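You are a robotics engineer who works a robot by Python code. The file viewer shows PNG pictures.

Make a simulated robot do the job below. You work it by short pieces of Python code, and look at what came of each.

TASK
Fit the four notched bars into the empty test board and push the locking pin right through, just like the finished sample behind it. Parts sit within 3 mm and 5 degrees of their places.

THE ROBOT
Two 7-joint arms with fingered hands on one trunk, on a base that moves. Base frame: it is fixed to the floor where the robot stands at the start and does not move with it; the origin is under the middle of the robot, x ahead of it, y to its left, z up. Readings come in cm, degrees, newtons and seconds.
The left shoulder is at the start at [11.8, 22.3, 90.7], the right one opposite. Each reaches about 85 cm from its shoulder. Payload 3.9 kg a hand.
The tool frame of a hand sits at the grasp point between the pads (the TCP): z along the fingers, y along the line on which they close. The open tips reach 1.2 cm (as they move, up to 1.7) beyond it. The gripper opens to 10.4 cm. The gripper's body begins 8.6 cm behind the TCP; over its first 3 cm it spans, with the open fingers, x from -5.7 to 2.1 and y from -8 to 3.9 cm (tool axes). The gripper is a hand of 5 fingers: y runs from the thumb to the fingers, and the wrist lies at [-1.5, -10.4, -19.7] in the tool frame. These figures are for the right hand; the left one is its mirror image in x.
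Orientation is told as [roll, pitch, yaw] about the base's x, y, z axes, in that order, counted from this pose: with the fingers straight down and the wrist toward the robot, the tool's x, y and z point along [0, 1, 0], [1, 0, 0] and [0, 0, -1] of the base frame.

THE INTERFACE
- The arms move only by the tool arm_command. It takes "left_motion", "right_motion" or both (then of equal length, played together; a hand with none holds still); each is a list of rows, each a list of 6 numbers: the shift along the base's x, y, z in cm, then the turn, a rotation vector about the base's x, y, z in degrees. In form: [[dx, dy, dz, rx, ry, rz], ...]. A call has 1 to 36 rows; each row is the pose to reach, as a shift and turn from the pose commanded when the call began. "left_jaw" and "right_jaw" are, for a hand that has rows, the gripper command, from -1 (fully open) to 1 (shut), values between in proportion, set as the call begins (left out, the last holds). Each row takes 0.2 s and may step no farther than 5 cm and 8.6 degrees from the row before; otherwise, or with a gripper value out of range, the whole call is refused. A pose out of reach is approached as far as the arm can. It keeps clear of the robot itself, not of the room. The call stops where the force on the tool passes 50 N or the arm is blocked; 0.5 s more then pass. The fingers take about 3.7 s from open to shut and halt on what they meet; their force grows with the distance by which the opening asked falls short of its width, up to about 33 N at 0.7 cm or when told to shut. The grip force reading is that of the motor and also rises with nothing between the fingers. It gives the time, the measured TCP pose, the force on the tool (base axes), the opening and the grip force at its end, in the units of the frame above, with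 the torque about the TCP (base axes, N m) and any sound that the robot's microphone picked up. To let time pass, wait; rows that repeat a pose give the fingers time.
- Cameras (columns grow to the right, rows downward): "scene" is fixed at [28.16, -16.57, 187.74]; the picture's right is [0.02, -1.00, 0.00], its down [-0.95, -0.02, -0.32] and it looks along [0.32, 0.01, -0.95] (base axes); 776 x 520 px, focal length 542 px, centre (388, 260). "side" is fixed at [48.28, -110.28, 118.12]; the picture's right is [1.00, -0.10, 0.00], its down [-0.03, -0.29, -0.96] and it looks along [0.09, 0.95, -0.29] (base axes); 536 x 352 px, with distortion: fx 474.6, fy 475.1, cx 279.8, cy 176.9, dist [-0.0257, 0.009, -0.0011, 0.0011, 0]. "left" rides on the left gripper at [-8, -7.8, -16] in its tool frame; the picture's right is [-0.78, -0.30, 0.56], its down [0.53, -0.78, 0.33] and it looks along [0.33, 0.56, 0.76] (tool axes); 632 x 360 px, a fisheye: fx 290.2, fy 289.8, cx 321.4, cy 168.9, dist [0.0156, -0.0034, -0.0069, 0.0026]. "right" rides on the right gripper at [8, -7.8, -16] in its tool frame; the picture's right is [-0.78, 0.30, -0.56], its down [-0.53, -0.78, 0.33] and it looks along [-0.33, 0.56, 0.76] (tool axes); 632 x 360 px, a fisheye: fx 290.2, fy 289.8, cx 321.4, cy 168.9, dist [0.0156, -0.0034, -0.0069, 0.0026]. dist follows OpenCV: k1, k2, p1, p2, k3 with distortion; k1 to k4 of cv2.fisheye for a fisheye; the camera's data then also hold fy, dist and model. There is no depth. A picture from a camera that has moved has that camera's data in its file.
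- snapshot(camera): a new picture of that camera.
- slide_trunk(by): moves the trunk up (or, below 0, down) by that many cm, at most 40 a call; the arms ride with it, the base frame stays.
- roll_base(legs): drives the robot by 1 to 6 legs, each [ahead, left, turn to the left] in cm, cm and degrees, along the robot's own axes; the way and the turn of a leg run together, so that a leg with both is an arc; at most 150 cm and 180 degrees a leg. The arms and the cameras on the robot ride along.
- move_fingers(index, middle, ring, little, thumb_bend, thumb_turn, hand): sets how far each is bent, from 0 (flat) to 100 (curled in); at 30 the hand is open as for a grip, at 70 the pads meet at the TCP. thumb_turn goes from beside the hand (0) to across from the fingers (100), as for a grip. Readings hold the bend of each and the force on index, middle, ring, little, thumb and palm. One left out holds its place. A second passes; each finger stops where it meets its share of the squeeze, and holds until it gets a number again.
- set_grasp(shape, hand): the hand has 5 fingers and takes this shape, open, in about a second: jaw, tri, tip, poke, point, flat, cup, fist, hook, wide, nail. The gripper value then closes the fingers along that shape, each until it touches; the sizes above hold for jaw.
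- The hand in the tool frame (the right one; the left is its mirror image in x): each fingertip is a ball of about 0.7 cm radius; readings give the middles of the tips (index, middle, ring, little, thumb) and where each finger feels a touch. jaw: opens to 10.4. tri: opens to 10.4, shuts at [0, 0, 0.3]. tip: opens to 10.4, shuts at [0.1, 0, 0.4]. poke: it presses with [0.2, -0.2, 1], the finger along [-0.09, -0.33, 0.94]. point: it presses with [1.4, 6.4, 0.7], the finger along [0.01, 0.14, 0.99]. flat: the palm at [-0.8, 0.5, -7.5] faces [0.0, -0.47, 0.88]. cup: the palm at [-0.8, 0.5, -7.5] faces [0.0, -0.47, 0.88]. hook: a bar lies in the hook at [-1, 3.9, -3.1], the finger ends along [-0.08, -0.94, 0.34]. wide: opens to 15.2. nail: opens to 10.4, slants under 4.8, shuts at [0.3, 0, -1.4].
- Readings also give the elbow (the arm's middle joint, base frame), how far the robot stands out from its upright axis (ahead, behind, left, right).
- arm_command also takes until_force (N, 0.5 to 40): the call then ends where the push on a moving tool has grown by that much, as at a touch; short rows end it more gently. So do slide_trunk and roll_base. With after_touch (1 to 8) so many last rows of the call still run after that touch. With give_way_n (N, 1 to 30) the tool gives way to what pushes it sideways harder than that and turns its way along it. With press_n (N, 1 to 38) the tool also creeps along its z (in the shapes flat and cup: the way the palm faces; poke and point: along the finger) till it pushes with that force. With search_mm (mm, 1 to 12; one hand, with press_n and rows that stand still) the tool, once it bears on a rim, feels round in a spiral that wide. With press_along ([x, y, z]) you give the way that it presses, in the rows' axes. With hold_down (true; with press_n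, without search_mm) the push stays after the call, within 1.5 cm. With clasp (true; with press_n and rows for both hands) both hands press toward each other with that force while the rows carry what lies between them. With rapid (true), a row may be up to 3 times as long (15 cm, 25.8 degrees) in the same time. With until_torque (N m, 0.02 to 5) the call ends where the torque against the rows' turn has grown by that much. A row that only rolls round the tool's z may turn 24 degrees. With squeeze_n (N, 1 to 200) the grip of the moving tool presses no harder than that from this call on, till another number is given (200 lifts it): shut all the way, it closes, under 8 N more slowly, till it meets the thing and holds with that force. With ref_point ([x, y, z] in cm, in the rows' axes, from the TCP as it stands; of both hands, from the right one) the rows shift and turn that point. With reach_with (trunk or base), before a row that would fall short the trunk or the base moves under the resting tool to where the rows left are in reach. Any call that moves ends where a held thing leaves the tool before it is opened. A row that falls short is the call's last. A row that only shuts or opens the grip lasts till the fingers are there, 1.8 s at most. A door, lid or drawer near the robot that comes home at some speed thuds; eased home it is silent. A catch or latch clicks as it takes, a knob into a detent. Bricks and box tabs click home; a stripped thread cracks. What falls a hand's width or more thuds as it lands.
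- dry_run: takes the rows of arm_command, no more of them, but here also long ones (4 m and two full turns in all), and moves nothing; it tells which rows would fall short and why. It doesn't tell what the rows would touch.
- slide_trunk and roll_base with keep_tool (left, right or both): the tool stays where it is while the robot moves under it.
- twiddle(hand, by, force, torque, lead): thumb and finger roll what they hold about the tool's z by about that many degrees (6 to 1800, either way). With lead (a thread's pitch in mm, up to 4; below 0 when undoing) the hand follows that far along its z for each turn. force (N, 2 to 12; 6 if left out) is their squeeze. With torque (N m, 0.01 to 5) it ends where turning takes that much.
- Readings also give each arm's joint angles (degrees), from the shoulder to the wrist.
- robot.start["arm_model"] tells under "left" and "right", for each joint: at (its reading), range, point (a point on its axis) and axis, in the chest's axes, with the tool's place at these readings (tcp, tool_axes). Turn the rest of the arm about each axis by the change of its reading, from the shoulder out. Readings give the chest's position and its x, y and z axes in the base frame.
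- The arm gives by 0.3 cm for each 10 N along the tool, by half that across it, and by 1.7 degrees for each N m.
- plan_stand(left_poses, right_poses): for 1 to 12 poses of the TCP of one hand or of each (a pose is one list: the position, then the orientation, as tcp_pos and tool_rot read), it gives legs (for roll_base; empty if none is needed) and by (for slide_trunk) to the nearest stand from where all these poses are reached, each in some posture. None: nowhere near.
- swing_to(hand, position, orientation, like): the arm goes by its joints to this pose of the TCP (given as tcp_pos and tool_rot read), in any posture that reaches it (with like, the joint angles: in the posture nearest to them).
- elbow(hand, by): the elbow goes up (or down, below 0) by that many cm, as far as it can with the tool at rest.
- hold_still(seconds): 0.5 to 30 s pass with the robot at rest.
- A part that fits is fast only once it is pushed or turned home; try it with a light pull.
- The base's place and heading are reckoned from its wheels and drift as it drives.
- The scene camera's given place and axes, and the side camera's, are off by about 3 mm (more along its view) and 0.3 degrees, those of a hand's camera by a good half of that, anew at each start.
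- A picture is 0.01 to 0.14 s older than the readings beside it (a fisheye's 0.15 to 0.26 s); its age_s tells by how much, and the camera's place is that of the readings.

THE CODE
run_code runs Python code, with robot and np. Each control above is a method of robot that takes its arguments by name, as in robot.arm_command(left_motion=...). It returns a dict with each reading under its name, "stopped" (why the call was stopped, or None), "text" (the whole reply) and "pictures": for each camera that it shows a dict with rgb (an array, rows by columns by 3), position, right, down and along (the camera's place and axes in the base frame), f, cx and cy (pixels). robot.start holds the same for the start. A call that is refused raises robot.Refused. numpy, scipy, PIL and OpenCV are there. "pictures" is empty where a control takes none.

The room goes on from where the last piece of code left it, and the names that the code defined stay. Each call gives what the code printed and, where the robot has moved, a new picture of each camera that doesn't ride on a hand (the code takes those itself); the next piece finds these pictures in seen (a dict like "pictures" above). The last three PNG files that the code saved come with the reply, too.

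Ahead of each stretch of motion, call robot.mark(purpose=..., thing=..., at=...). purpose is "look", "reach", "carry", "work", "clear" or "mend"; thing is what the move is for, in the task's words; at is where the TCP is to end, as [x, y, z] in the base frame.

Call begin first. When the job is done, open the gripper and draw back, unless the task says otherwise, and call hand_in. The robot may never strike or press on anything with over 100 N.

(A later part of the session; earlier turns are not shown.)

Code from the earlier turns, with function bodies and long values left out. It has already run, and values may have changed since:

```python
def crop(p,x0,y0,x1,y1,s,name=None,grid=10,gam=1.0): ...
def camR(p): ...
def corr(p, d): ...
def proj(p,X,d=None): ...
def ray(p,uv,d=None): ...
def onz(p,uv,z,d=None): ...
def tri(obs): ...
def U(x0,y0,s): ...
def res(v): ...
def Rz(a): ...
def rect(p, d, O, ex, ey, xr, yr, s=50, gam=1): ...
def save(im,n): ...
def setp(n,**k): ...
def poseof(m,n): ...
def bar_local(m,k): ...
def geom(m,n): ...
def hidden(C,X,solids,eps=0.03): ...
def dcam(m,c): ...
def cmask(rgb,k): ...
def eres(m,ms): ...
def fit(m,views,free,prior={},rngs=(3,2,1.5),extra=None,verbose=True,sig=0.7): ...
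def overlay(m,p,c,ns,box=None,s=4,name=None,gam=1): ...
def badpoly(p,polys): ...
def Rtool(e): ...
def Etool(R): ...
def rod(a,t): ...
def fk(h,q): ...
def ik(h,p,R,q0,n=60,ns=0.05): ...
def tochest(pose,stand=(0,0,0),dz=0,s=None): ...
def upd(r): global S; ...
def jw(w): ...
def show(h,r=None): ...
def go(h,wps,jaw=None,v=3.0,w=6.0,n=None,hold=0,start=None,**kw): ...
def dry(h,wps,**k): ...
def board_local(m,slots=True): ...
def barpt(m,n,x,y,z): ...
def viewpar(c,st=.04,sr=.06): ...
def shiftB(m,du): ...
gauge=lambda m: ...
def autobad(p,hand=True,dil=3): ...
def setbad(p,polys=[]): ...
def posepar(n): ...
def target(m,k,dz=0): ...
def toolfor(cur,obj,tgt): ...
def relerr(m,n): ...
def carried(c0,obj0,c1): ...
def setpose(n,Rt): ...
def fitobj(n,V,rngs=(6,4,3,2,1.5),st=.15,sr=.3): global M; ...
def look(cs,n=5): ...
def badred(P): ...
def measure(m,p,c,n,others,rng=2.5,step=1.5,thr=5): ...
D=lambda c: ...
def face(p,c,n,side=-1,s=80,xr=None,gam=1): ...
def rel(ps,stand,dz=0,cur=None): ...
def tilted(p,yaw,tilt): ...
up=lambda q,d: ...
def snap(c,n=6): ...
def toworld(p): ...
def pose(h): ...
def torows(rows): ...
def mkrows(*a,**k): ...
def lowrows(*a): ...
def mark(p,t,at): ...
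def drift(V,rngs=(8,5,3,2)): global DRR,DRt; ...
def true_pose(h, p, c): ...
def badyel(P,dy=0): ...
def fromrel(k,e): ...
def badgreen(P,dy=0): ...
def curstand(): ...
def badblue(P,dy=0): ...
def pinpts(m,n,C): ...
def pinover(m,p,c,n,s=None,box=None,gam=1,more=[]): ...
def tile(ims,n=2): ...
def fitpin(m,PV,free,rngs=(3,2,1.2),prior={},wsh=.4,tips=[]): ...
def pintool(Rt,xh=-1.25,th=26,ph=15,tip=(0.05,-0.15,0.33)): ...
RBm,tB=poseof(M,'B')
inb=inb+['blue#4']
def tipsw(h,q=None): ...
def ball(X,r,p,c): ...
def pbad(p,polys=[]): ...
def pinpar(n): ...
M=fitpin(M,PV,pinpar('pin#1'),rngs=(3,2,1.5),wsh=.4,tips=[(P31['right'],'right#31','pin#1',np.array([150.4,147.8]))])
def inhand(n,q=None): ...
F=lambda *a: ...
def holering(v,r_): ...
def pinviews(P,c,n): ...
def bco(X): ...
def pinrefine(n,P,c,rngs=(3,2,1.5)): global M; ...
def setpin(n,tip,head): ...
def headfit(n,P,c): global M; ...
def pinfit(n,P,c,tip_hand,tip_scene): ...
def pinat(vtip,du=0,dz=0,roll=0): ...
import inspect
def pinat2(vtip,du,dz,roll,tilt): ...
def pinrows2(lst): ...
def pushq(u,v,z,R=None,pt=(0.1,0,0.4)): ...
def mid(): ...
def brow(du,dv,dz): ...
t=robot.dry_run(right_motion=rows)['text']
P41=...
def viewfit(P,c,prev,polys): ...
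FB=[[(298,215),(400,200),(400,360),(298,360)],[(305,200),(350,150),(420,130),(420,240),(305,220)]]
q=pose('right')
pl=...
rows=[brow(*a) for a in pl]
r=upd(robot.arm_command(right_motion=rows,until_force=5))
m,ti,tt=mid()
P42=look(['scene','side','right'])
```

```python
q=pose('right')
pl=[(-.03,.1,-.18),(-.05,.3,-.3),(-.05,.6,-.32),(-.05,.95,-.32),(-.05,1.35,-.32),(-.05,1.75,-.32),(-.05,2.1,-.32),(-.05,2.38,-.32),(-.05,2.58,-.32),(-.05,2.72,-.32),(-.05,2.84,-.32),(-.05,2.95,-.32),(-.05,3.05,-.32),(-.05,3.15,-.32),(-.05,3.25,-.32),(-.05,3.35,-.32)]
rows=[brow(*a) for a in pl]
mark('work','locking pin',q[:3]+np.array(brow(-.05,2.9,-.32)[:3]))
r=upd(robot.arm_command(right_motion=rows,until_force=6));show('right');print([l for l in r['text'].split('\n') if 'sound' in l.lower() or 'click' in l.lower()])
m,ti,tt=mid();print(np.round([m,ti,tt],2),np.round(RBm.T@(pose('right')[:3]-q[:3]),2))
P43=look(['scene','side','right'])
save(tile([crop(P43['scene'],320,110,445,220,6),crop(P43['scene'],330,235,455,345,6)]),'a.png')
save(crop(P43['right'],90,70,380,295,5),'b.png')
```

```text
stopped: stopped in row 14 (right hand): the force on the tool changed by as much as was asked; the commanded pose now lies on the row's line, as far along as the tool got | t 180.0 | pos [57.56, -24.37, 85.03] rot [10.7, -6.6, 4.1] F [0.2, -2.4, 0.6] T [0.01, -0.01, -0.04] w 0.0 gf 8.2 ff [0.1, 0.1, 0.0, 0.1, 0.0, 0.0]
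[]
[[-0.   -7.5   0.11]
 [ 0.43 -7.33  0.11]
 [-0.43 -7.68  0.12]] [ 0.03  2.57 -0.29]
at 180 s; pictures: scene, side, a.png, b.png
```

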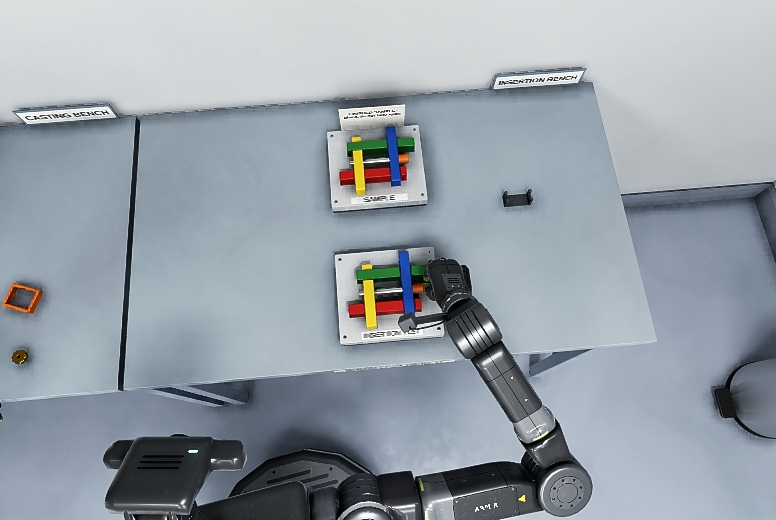

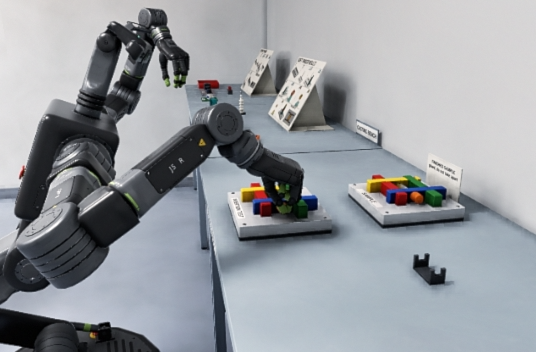

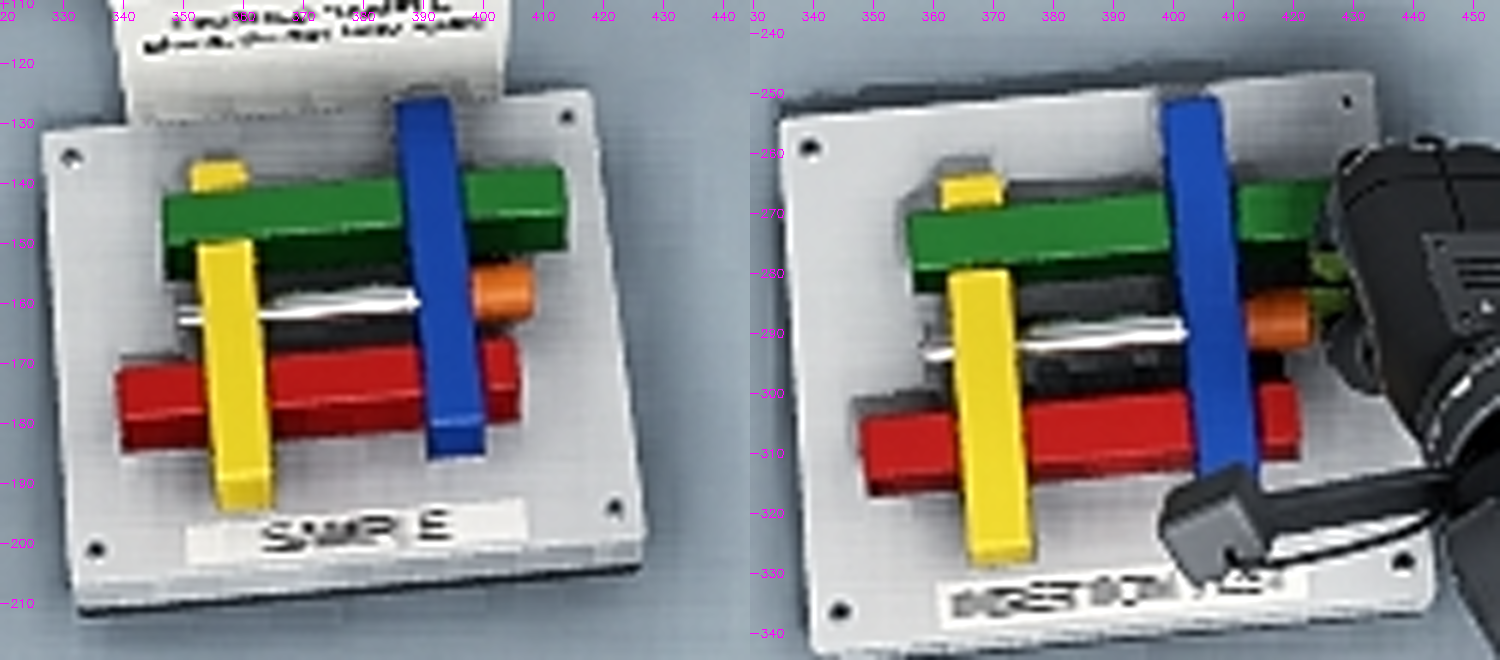

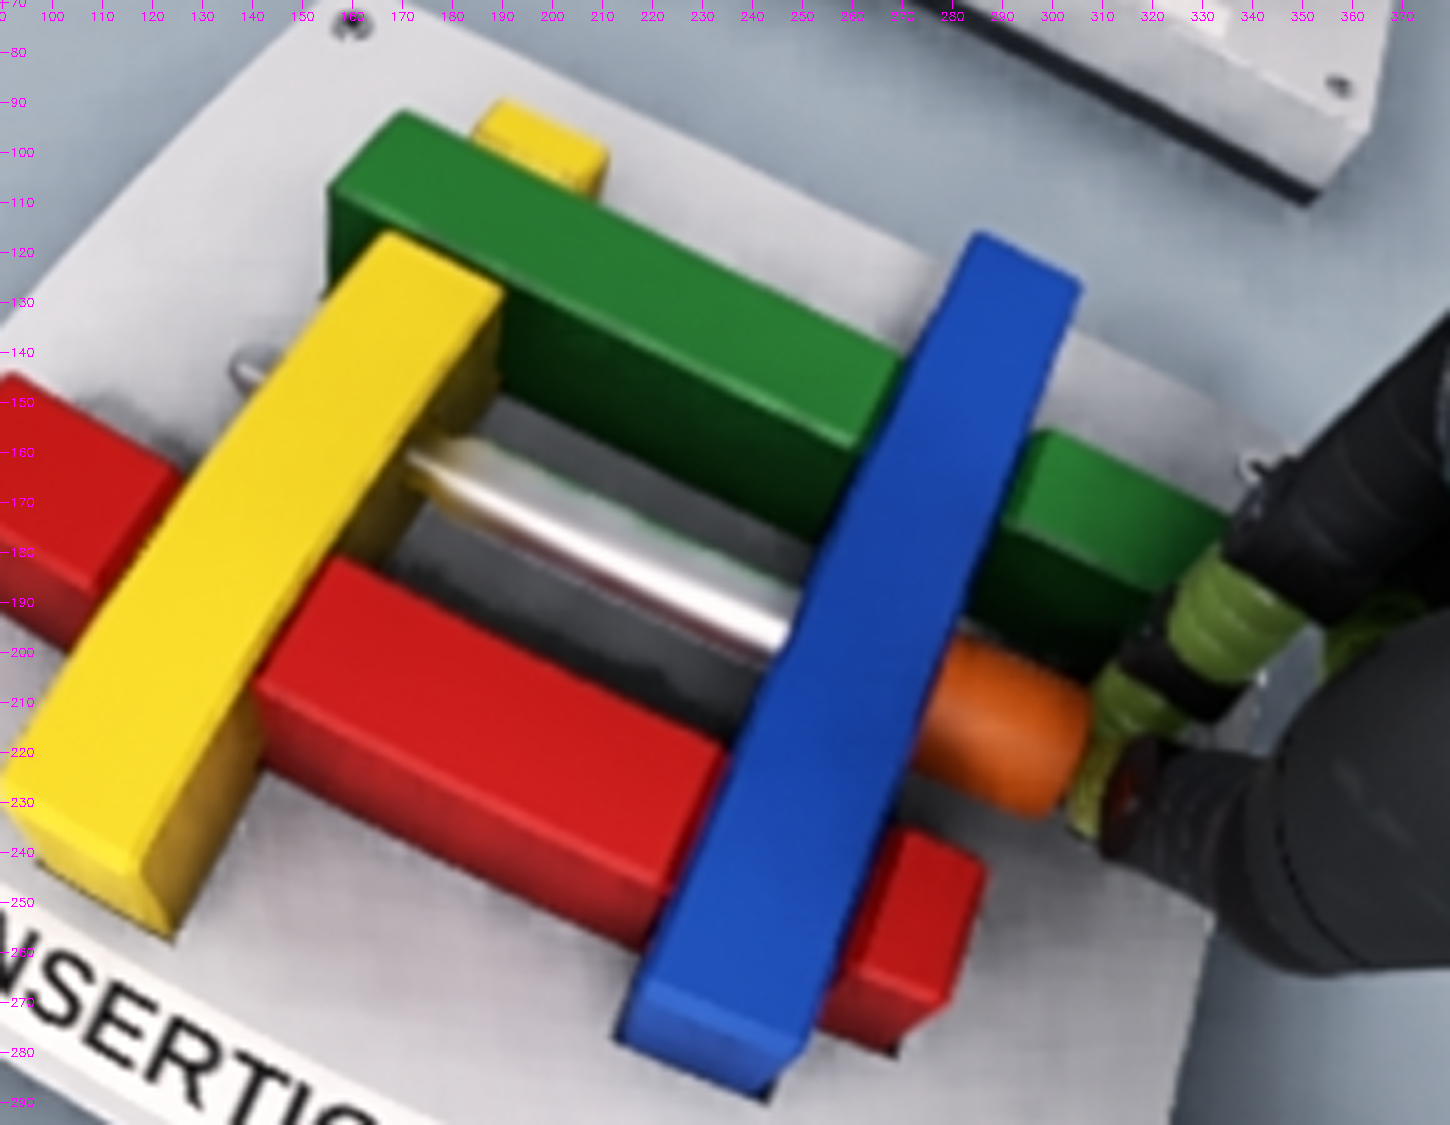

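```python
viewfit(P43,'right#43','right#41',[[(168,150),(252,182),(246,210),(164,170)],[(132,136),(152,138),(146,156),(132,150)],[(276,192),(312,200),(304,238),(268,226)]]+FB)
setpin('pin#9',(0,5.8,.05),(0,-5.78,.05))
setbad(P43['right'],[[(250,180),(285,190),(276,230),(240,230)]])
setbad(P43['scene'],[[(405,275),(414,275),(414,300),(405,300)]])
M=fitpin(M,[(P43['right'],'right#43','pin#9'),(P43['scene'],'scene','pin#9')],pinpar('pin#9')[:2],rngs=(4,2.5,1.5),wsh=0)
print('tip',bco(barpt(M,'pin#9',M['pin.l2'],0,0)),'head front',bco(barpt(M,'pin#9',0,0,0)))
# the same pin pose carried over to the sample board
RS,tS=poseof(M,'S');Rp9,tp9=poseof(M,'pin#9')
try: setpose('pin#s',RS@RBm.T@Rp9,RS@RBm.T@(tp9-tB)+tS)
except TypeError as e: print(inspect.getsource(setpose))
save(tile([pinover(M,P43['scene'],'scene','pin#s',s=10,box=(340,135,415,185),gam=.8),pinover(M,P43['scene'],'scene','pin#9',s=10,box=(352,265,427,315),gam=.8)]),'a.png')
save(pinover(M,P43['right'],'right#43','pin#9',s=6,box=(110,110,340,260),gam=.8),'b.png')
```

```text
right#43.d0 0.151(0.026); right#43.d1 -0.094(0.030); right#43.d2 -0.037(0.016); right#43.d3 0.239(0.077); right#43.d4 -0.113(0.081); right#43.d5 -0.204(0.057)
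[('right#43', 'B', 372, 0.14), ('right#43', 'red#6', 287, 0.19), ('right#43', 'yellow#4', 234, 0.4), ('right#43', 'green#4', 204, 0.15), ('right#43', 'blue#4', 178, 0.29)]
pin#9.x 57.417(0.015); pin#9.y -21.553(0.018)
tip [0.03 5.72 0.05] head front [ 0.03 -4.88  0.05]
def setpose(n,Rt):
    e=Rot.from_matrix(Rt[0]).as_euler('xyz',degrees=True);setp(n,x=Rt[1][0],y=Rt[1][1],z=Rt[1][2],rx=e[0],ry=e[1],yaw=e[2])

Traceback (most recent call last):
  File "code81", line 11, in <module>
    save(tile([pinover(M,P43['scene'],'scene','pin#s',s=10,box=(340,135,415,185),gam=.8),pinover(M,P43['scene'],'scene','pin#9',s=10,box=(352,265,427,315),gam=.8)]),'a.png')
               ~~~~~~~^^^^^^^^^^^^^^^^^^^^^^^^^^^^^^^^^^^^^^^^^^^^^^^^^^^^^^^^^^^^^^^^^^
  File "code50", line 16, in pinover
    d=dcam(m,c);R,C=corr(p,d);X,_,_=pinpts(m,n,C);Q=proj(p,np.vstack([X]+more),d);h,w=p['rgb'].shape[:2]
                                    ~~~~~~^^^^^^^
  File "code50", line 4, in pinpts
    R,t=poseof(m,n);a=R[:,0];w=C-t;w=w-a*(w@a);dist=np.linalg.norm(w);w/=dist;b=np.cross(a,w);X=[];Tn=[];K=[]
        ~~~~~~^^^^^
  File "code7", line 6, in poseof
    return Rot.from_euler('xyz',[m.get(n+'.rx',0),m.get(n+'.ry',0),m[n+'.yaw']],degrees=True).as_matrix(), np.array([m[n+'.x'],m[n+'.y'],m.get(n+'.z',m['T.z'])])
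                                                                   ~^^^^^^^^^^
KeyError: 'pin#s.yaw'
at 180 s; pictures: none, as the robot has not moved
```

```python
setpose('pin#s',(RS@RBm.T@Rp9,RS@RBm.T@(tp9-tB)+tS))
save(tile([pinover(M,P43['scene'],'scene','pin#s',s=10,box=(340,135,415,185),gam=.8),pinover(M,P43['scene'],'scene','pin#9',s=10,box=(352,265,427,315),gam=.8)]),'a.png')
save(pinover(M,P43['right'],'right#43','pin#9',s=6,box=(110,110,340,260),gam=.8),'b.png')
setbad(P43['scene'],[[(390,148),(400,148),(400,170),(390,170)]])
M2=fitpin(dict(M),[(P43['scene'],'scene','pin#s')],pinpar('pin#s')[:2],rngs=(3,2,1.5),wsh=0)
print('sample head front',RS.T@(barpt(M2,'pin#s',0,0,0)-tS)-[0,0,1.42])
```

```text
pin#s.x 86.023(0.054); pin#s.y -18.430(0.034)
sample head front [-0.1  -4.98  0.05]
at 180 s; pictures: a.png, b.png
```

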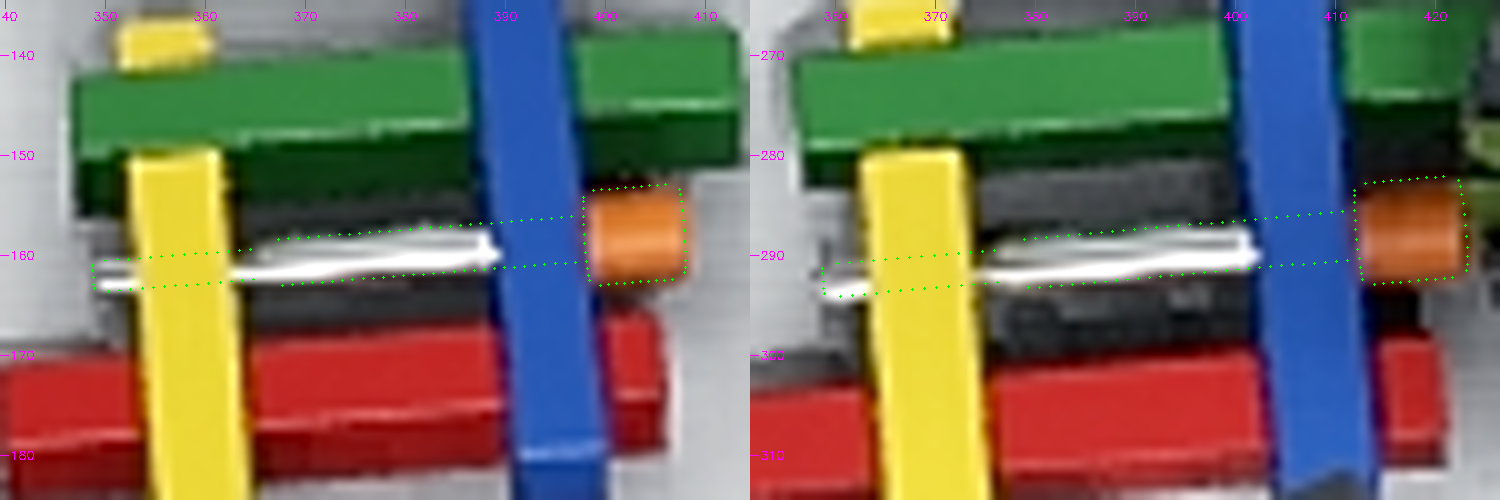

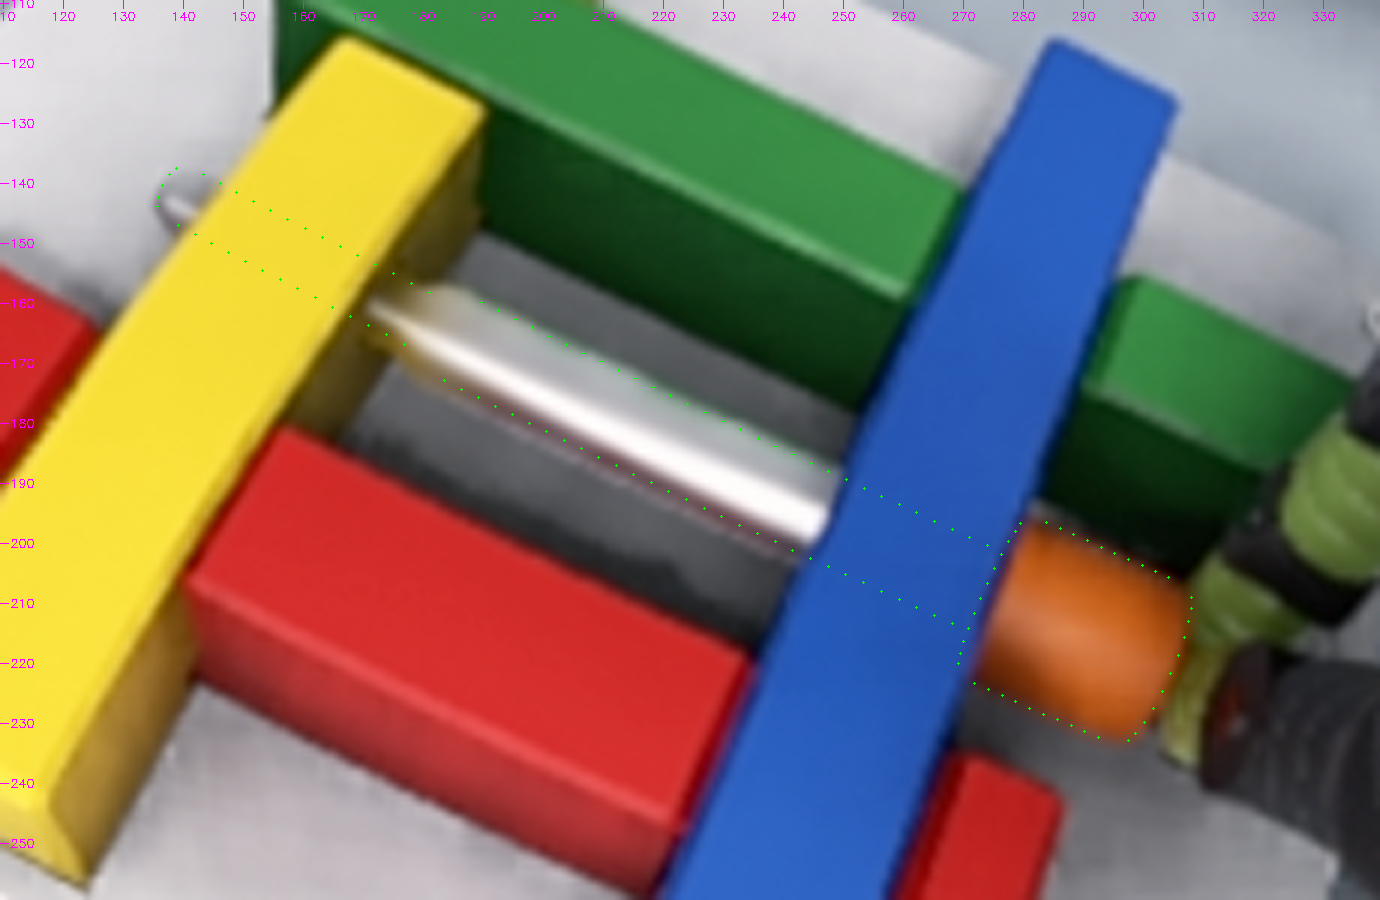

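```python
q=pose('right')
pl=[(-.1,-.7,.1),(-.6,-1.8,1.4),(-1.4,-3.0,3.6),(-2.6,-4.4,6.0),(-4.2,-5.9,8.3),(-6.1,-7.4,10.3),(-8.1,-8.8,11.9),(-9.9,-10,13.1),(-11.2,-10.8,13.8),(-11.8,-11.2,14)]
rows=[brow(*a) for a in pl]
t=robot.dry_run(right_motion=rows)['text'];print(t[:400])
if t.startswith('every row'):
    mark('clear','locking pin',q[:3]+np.array(rows[-1][:3]))
    r=upd(robot.arm_command(right_motion=rows,right_jaw=-1));show('right')
    P44=look(['scene','side','right'])
    save(tile([crop(P44['scene'],320,110,445,220,6),crop(P44['scene'],325,240,450,350,6)]),'a.png')
    save(crop(P44['side'],215,155,480,255,6),'b.png')
    save(P44['right']['rgb'],'c.png')
```

```text
every row is in reach
right fingertips at the last pose, as now bent (base frame): [[47.7, -36.5, 98.8], [46.4, -38.7, 104.6], [46.3, -40.5, 104.9], [46.1, -41.8, 105.2], [46.7, -36.9, 98.7]]
stopped: None | t 182.5 | pos [46.96, -36.75, 99.06] rot [10.8, -6.6, 4.2] F [0.2, 0.2, 0.0] T [0.02, -0.01, -0.01] w 9.79 gf 0.1 ff [0.1, 0.0, 0.0, 0.0, 0.0, 0.0]
at 186 s; pictures: scene, side, a.png, b.png, c.png
```

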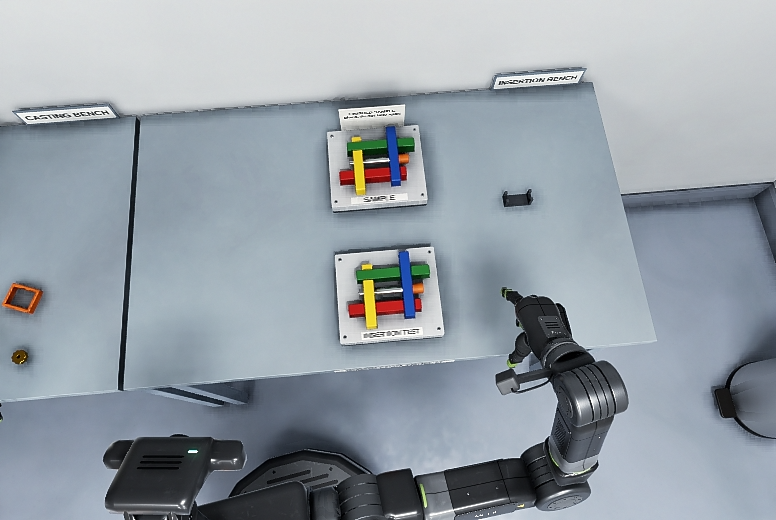

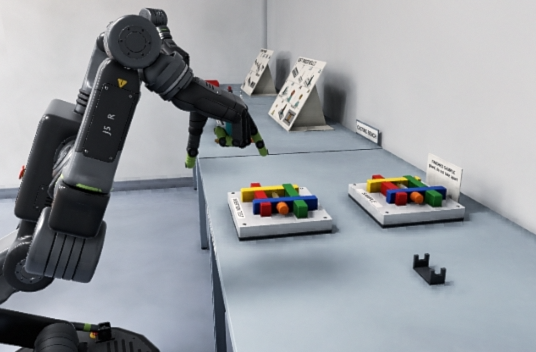

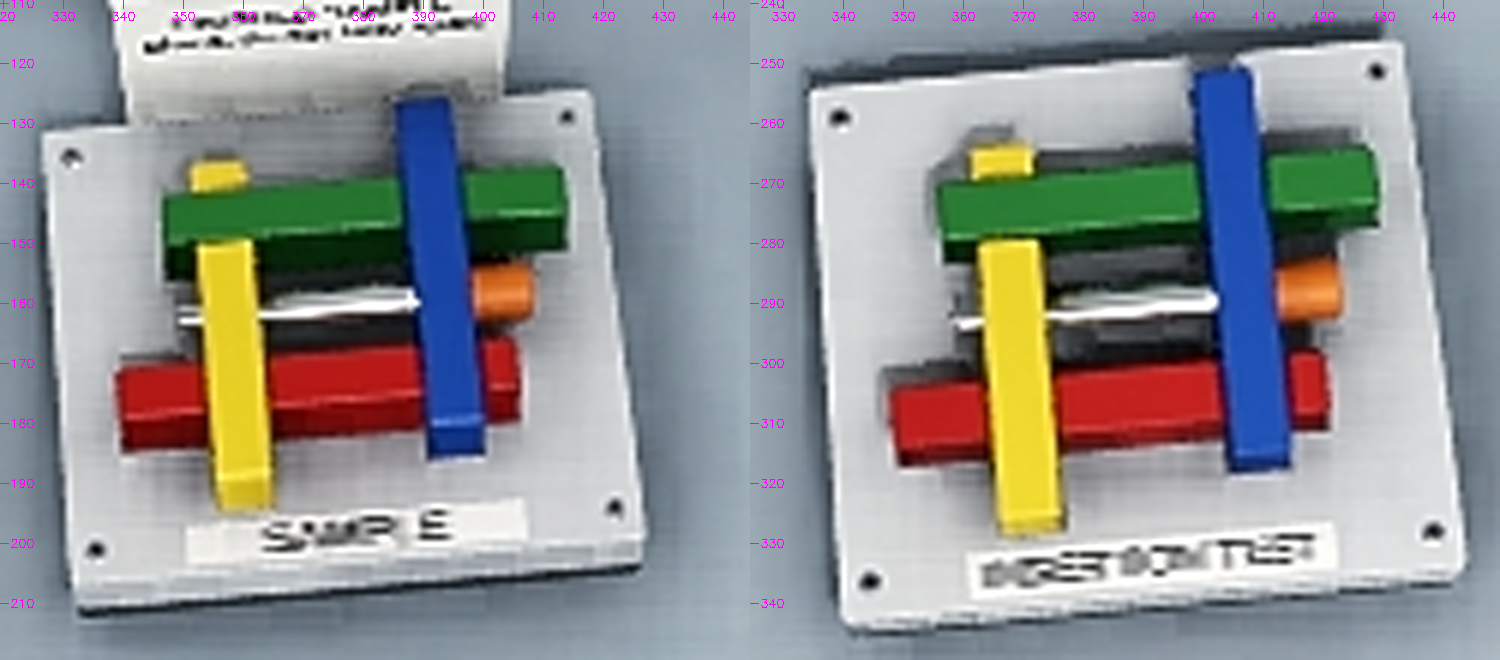

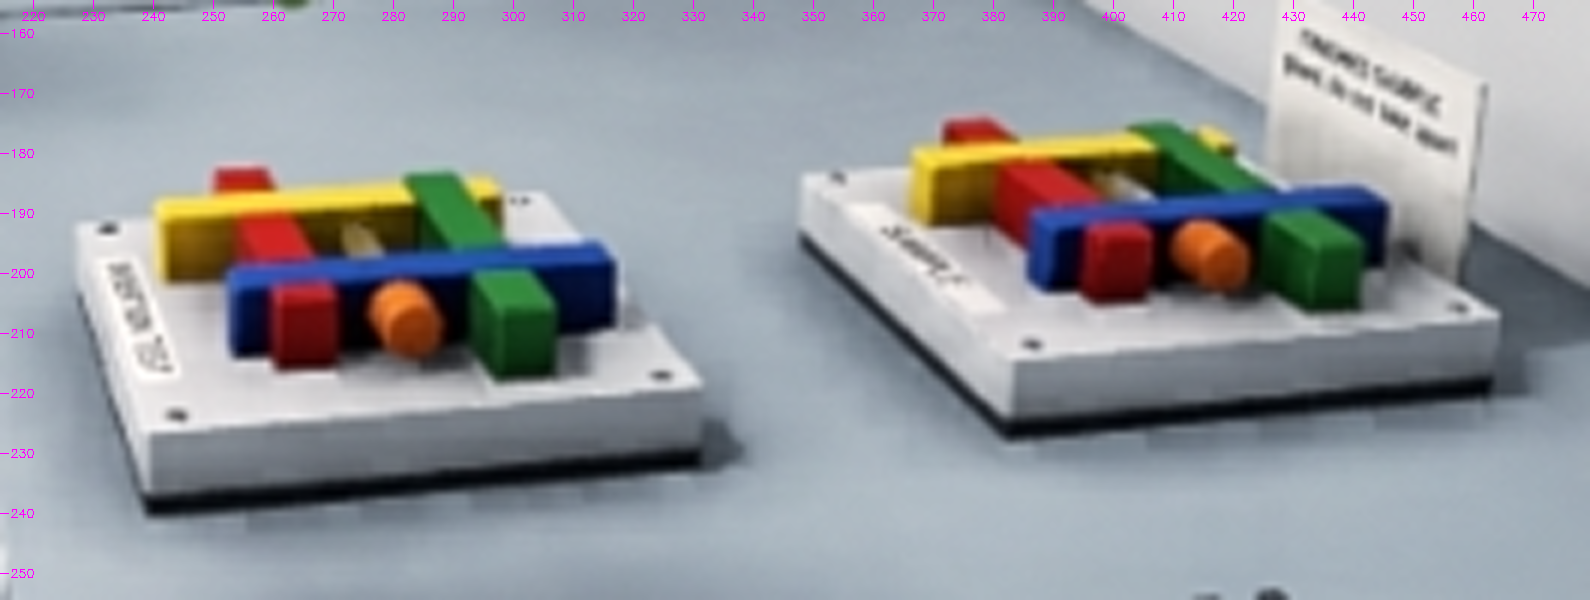

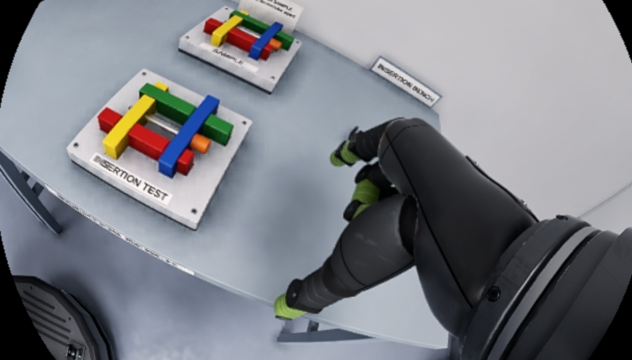

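```python
for i in range(6): M['right#44.d%d'%i]=M['right#43.d%d'%i]
fitobj(None,[(P44['right'],'right#44',inb)])
V=[(P44['right'],'right#44',inb),(P44['scene'],'scene',inb),(P44['side'],'side',inb)]
import io,contextlib
for n in inb[1:]:
    with contextlib.redirect_stdout(io.StringIO()): fitobj(n,V,rngs=(2.5,1.5))
    print(n,relerr(M,n))
M=fitpin(M,[(P44['right'],'right#44','pin#9'),(P44['scene'],'scene','pin#9'),(P44['side'],'side','pin#9')],pinpar('pin#9')[:3],rngs=(2,1.5),wsh=0)
print('pin head front',bco(barpt(M,'pin#9',0,0,0)))
st=robot.start['pictures']
save(tile([st['scene']['rgb'],P44['scene']['rgb']]),'a.png')
save(tile([st['side']['rgb'],P44['side']['rgb']]),'b.png')
save(crop(P44['right'],50,0,330,290,4),'c.png')
show('left')
```

```text
right#44.d0 0.010(0.072); right#44.d1 0.025(0.085); right#44.d2 0.076(0.057); right#44.d3 -0.216(0.112); right#44.d4 -0.093(0.122); right#44.d5 -0.186(0.091)
[('right#44', 'B', 281, 0.07), ('right#44', 'red#6', 134, 0.19), ('right#44', 'yellow#4', 122, 0.2), ('right#44', 'green#4', 115, 0.17), ('right#44', 'blue#4', 132, 0.21)]
red#6 [-0.08 -0.13 -1.93 -1.96  0.35 -0.19]
yellow#4 [-0.04  0.2  -1.99  2.32  0.19 -0.07]
green#4 [-0.05 -0.06 -1.95 -1.63  0.1  -0.16]
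blue#4 [-0.05  0.13 -1.96  1.14  0.36  0.06]
pin#9.x 57.346(0.026); pin#9.y -21.538(0.023); pin#9.z 84.607(0.040)
pin head front [-0.04 -4.86  0.07]
stopped: None | t 182.5 | pos [29.35, 45.08, 101.98] rot [-0.4, -0.2, -46.2] F [0.6, 0.8, 0.4] T [-0.03, -0.02, -0.01] w 3.62 gf 0.0 ff [0.0, 0.0, 0.0, 0.0, 0.1, 0.0]
at 186 s; pictures: a.png, b.png, c.png
```

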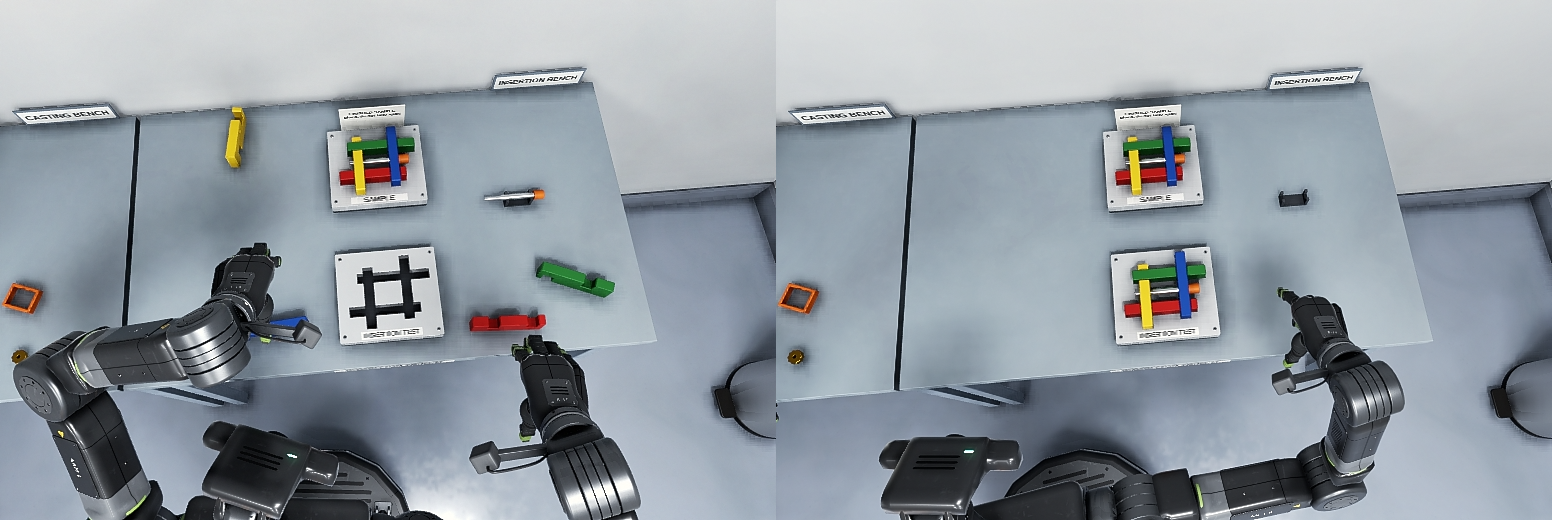

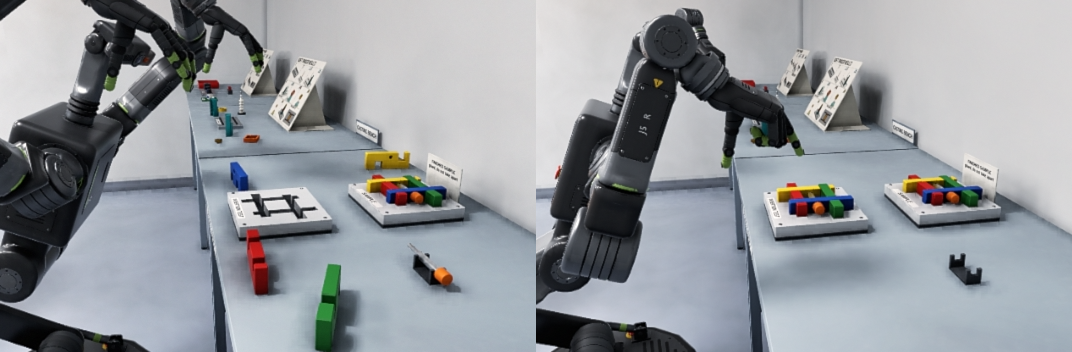

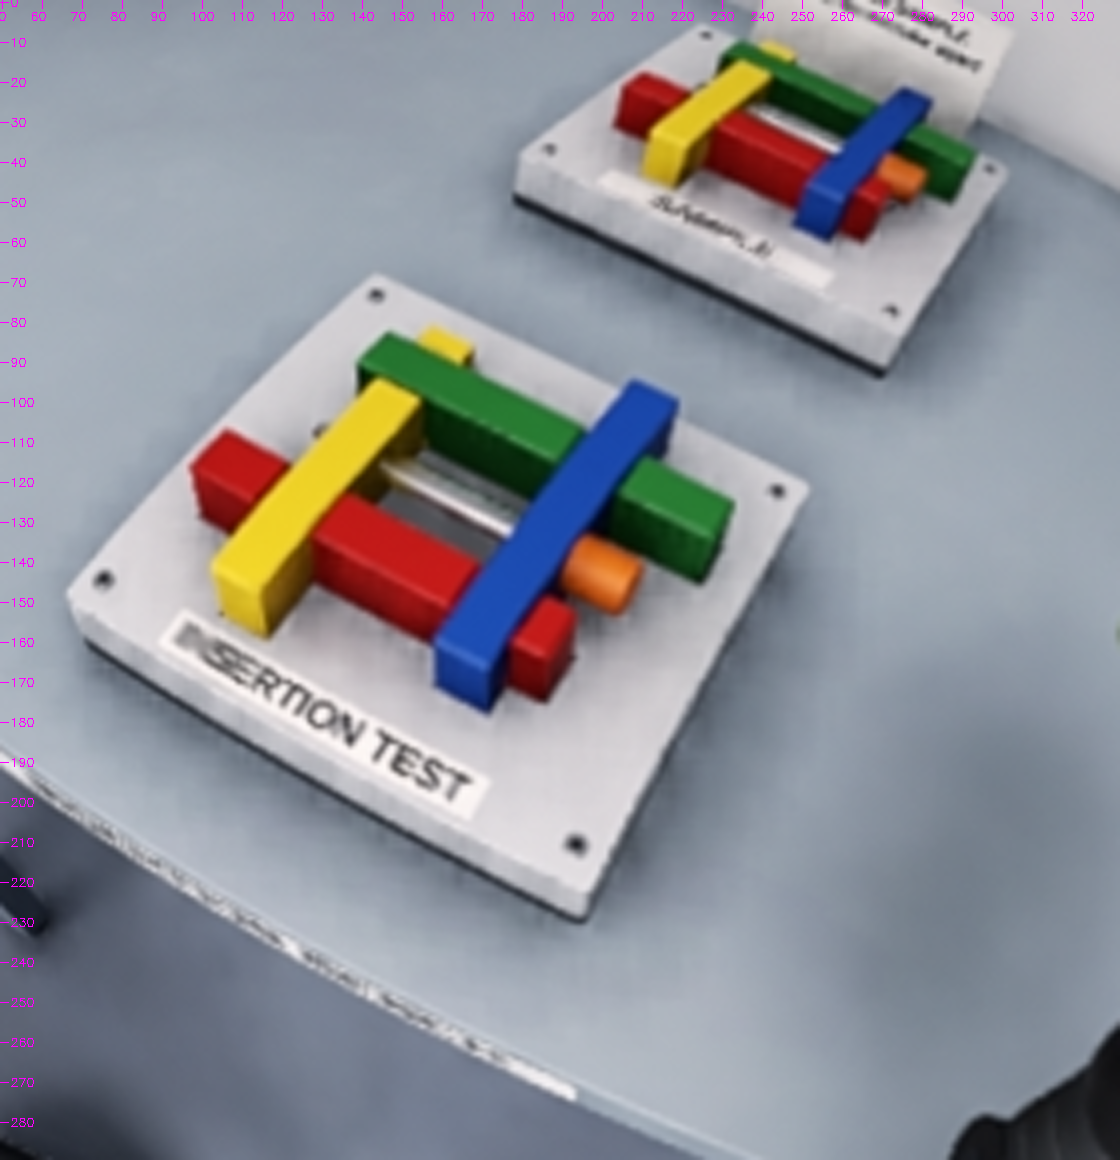

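Request:
hand_in()

```text
Handed in.
```

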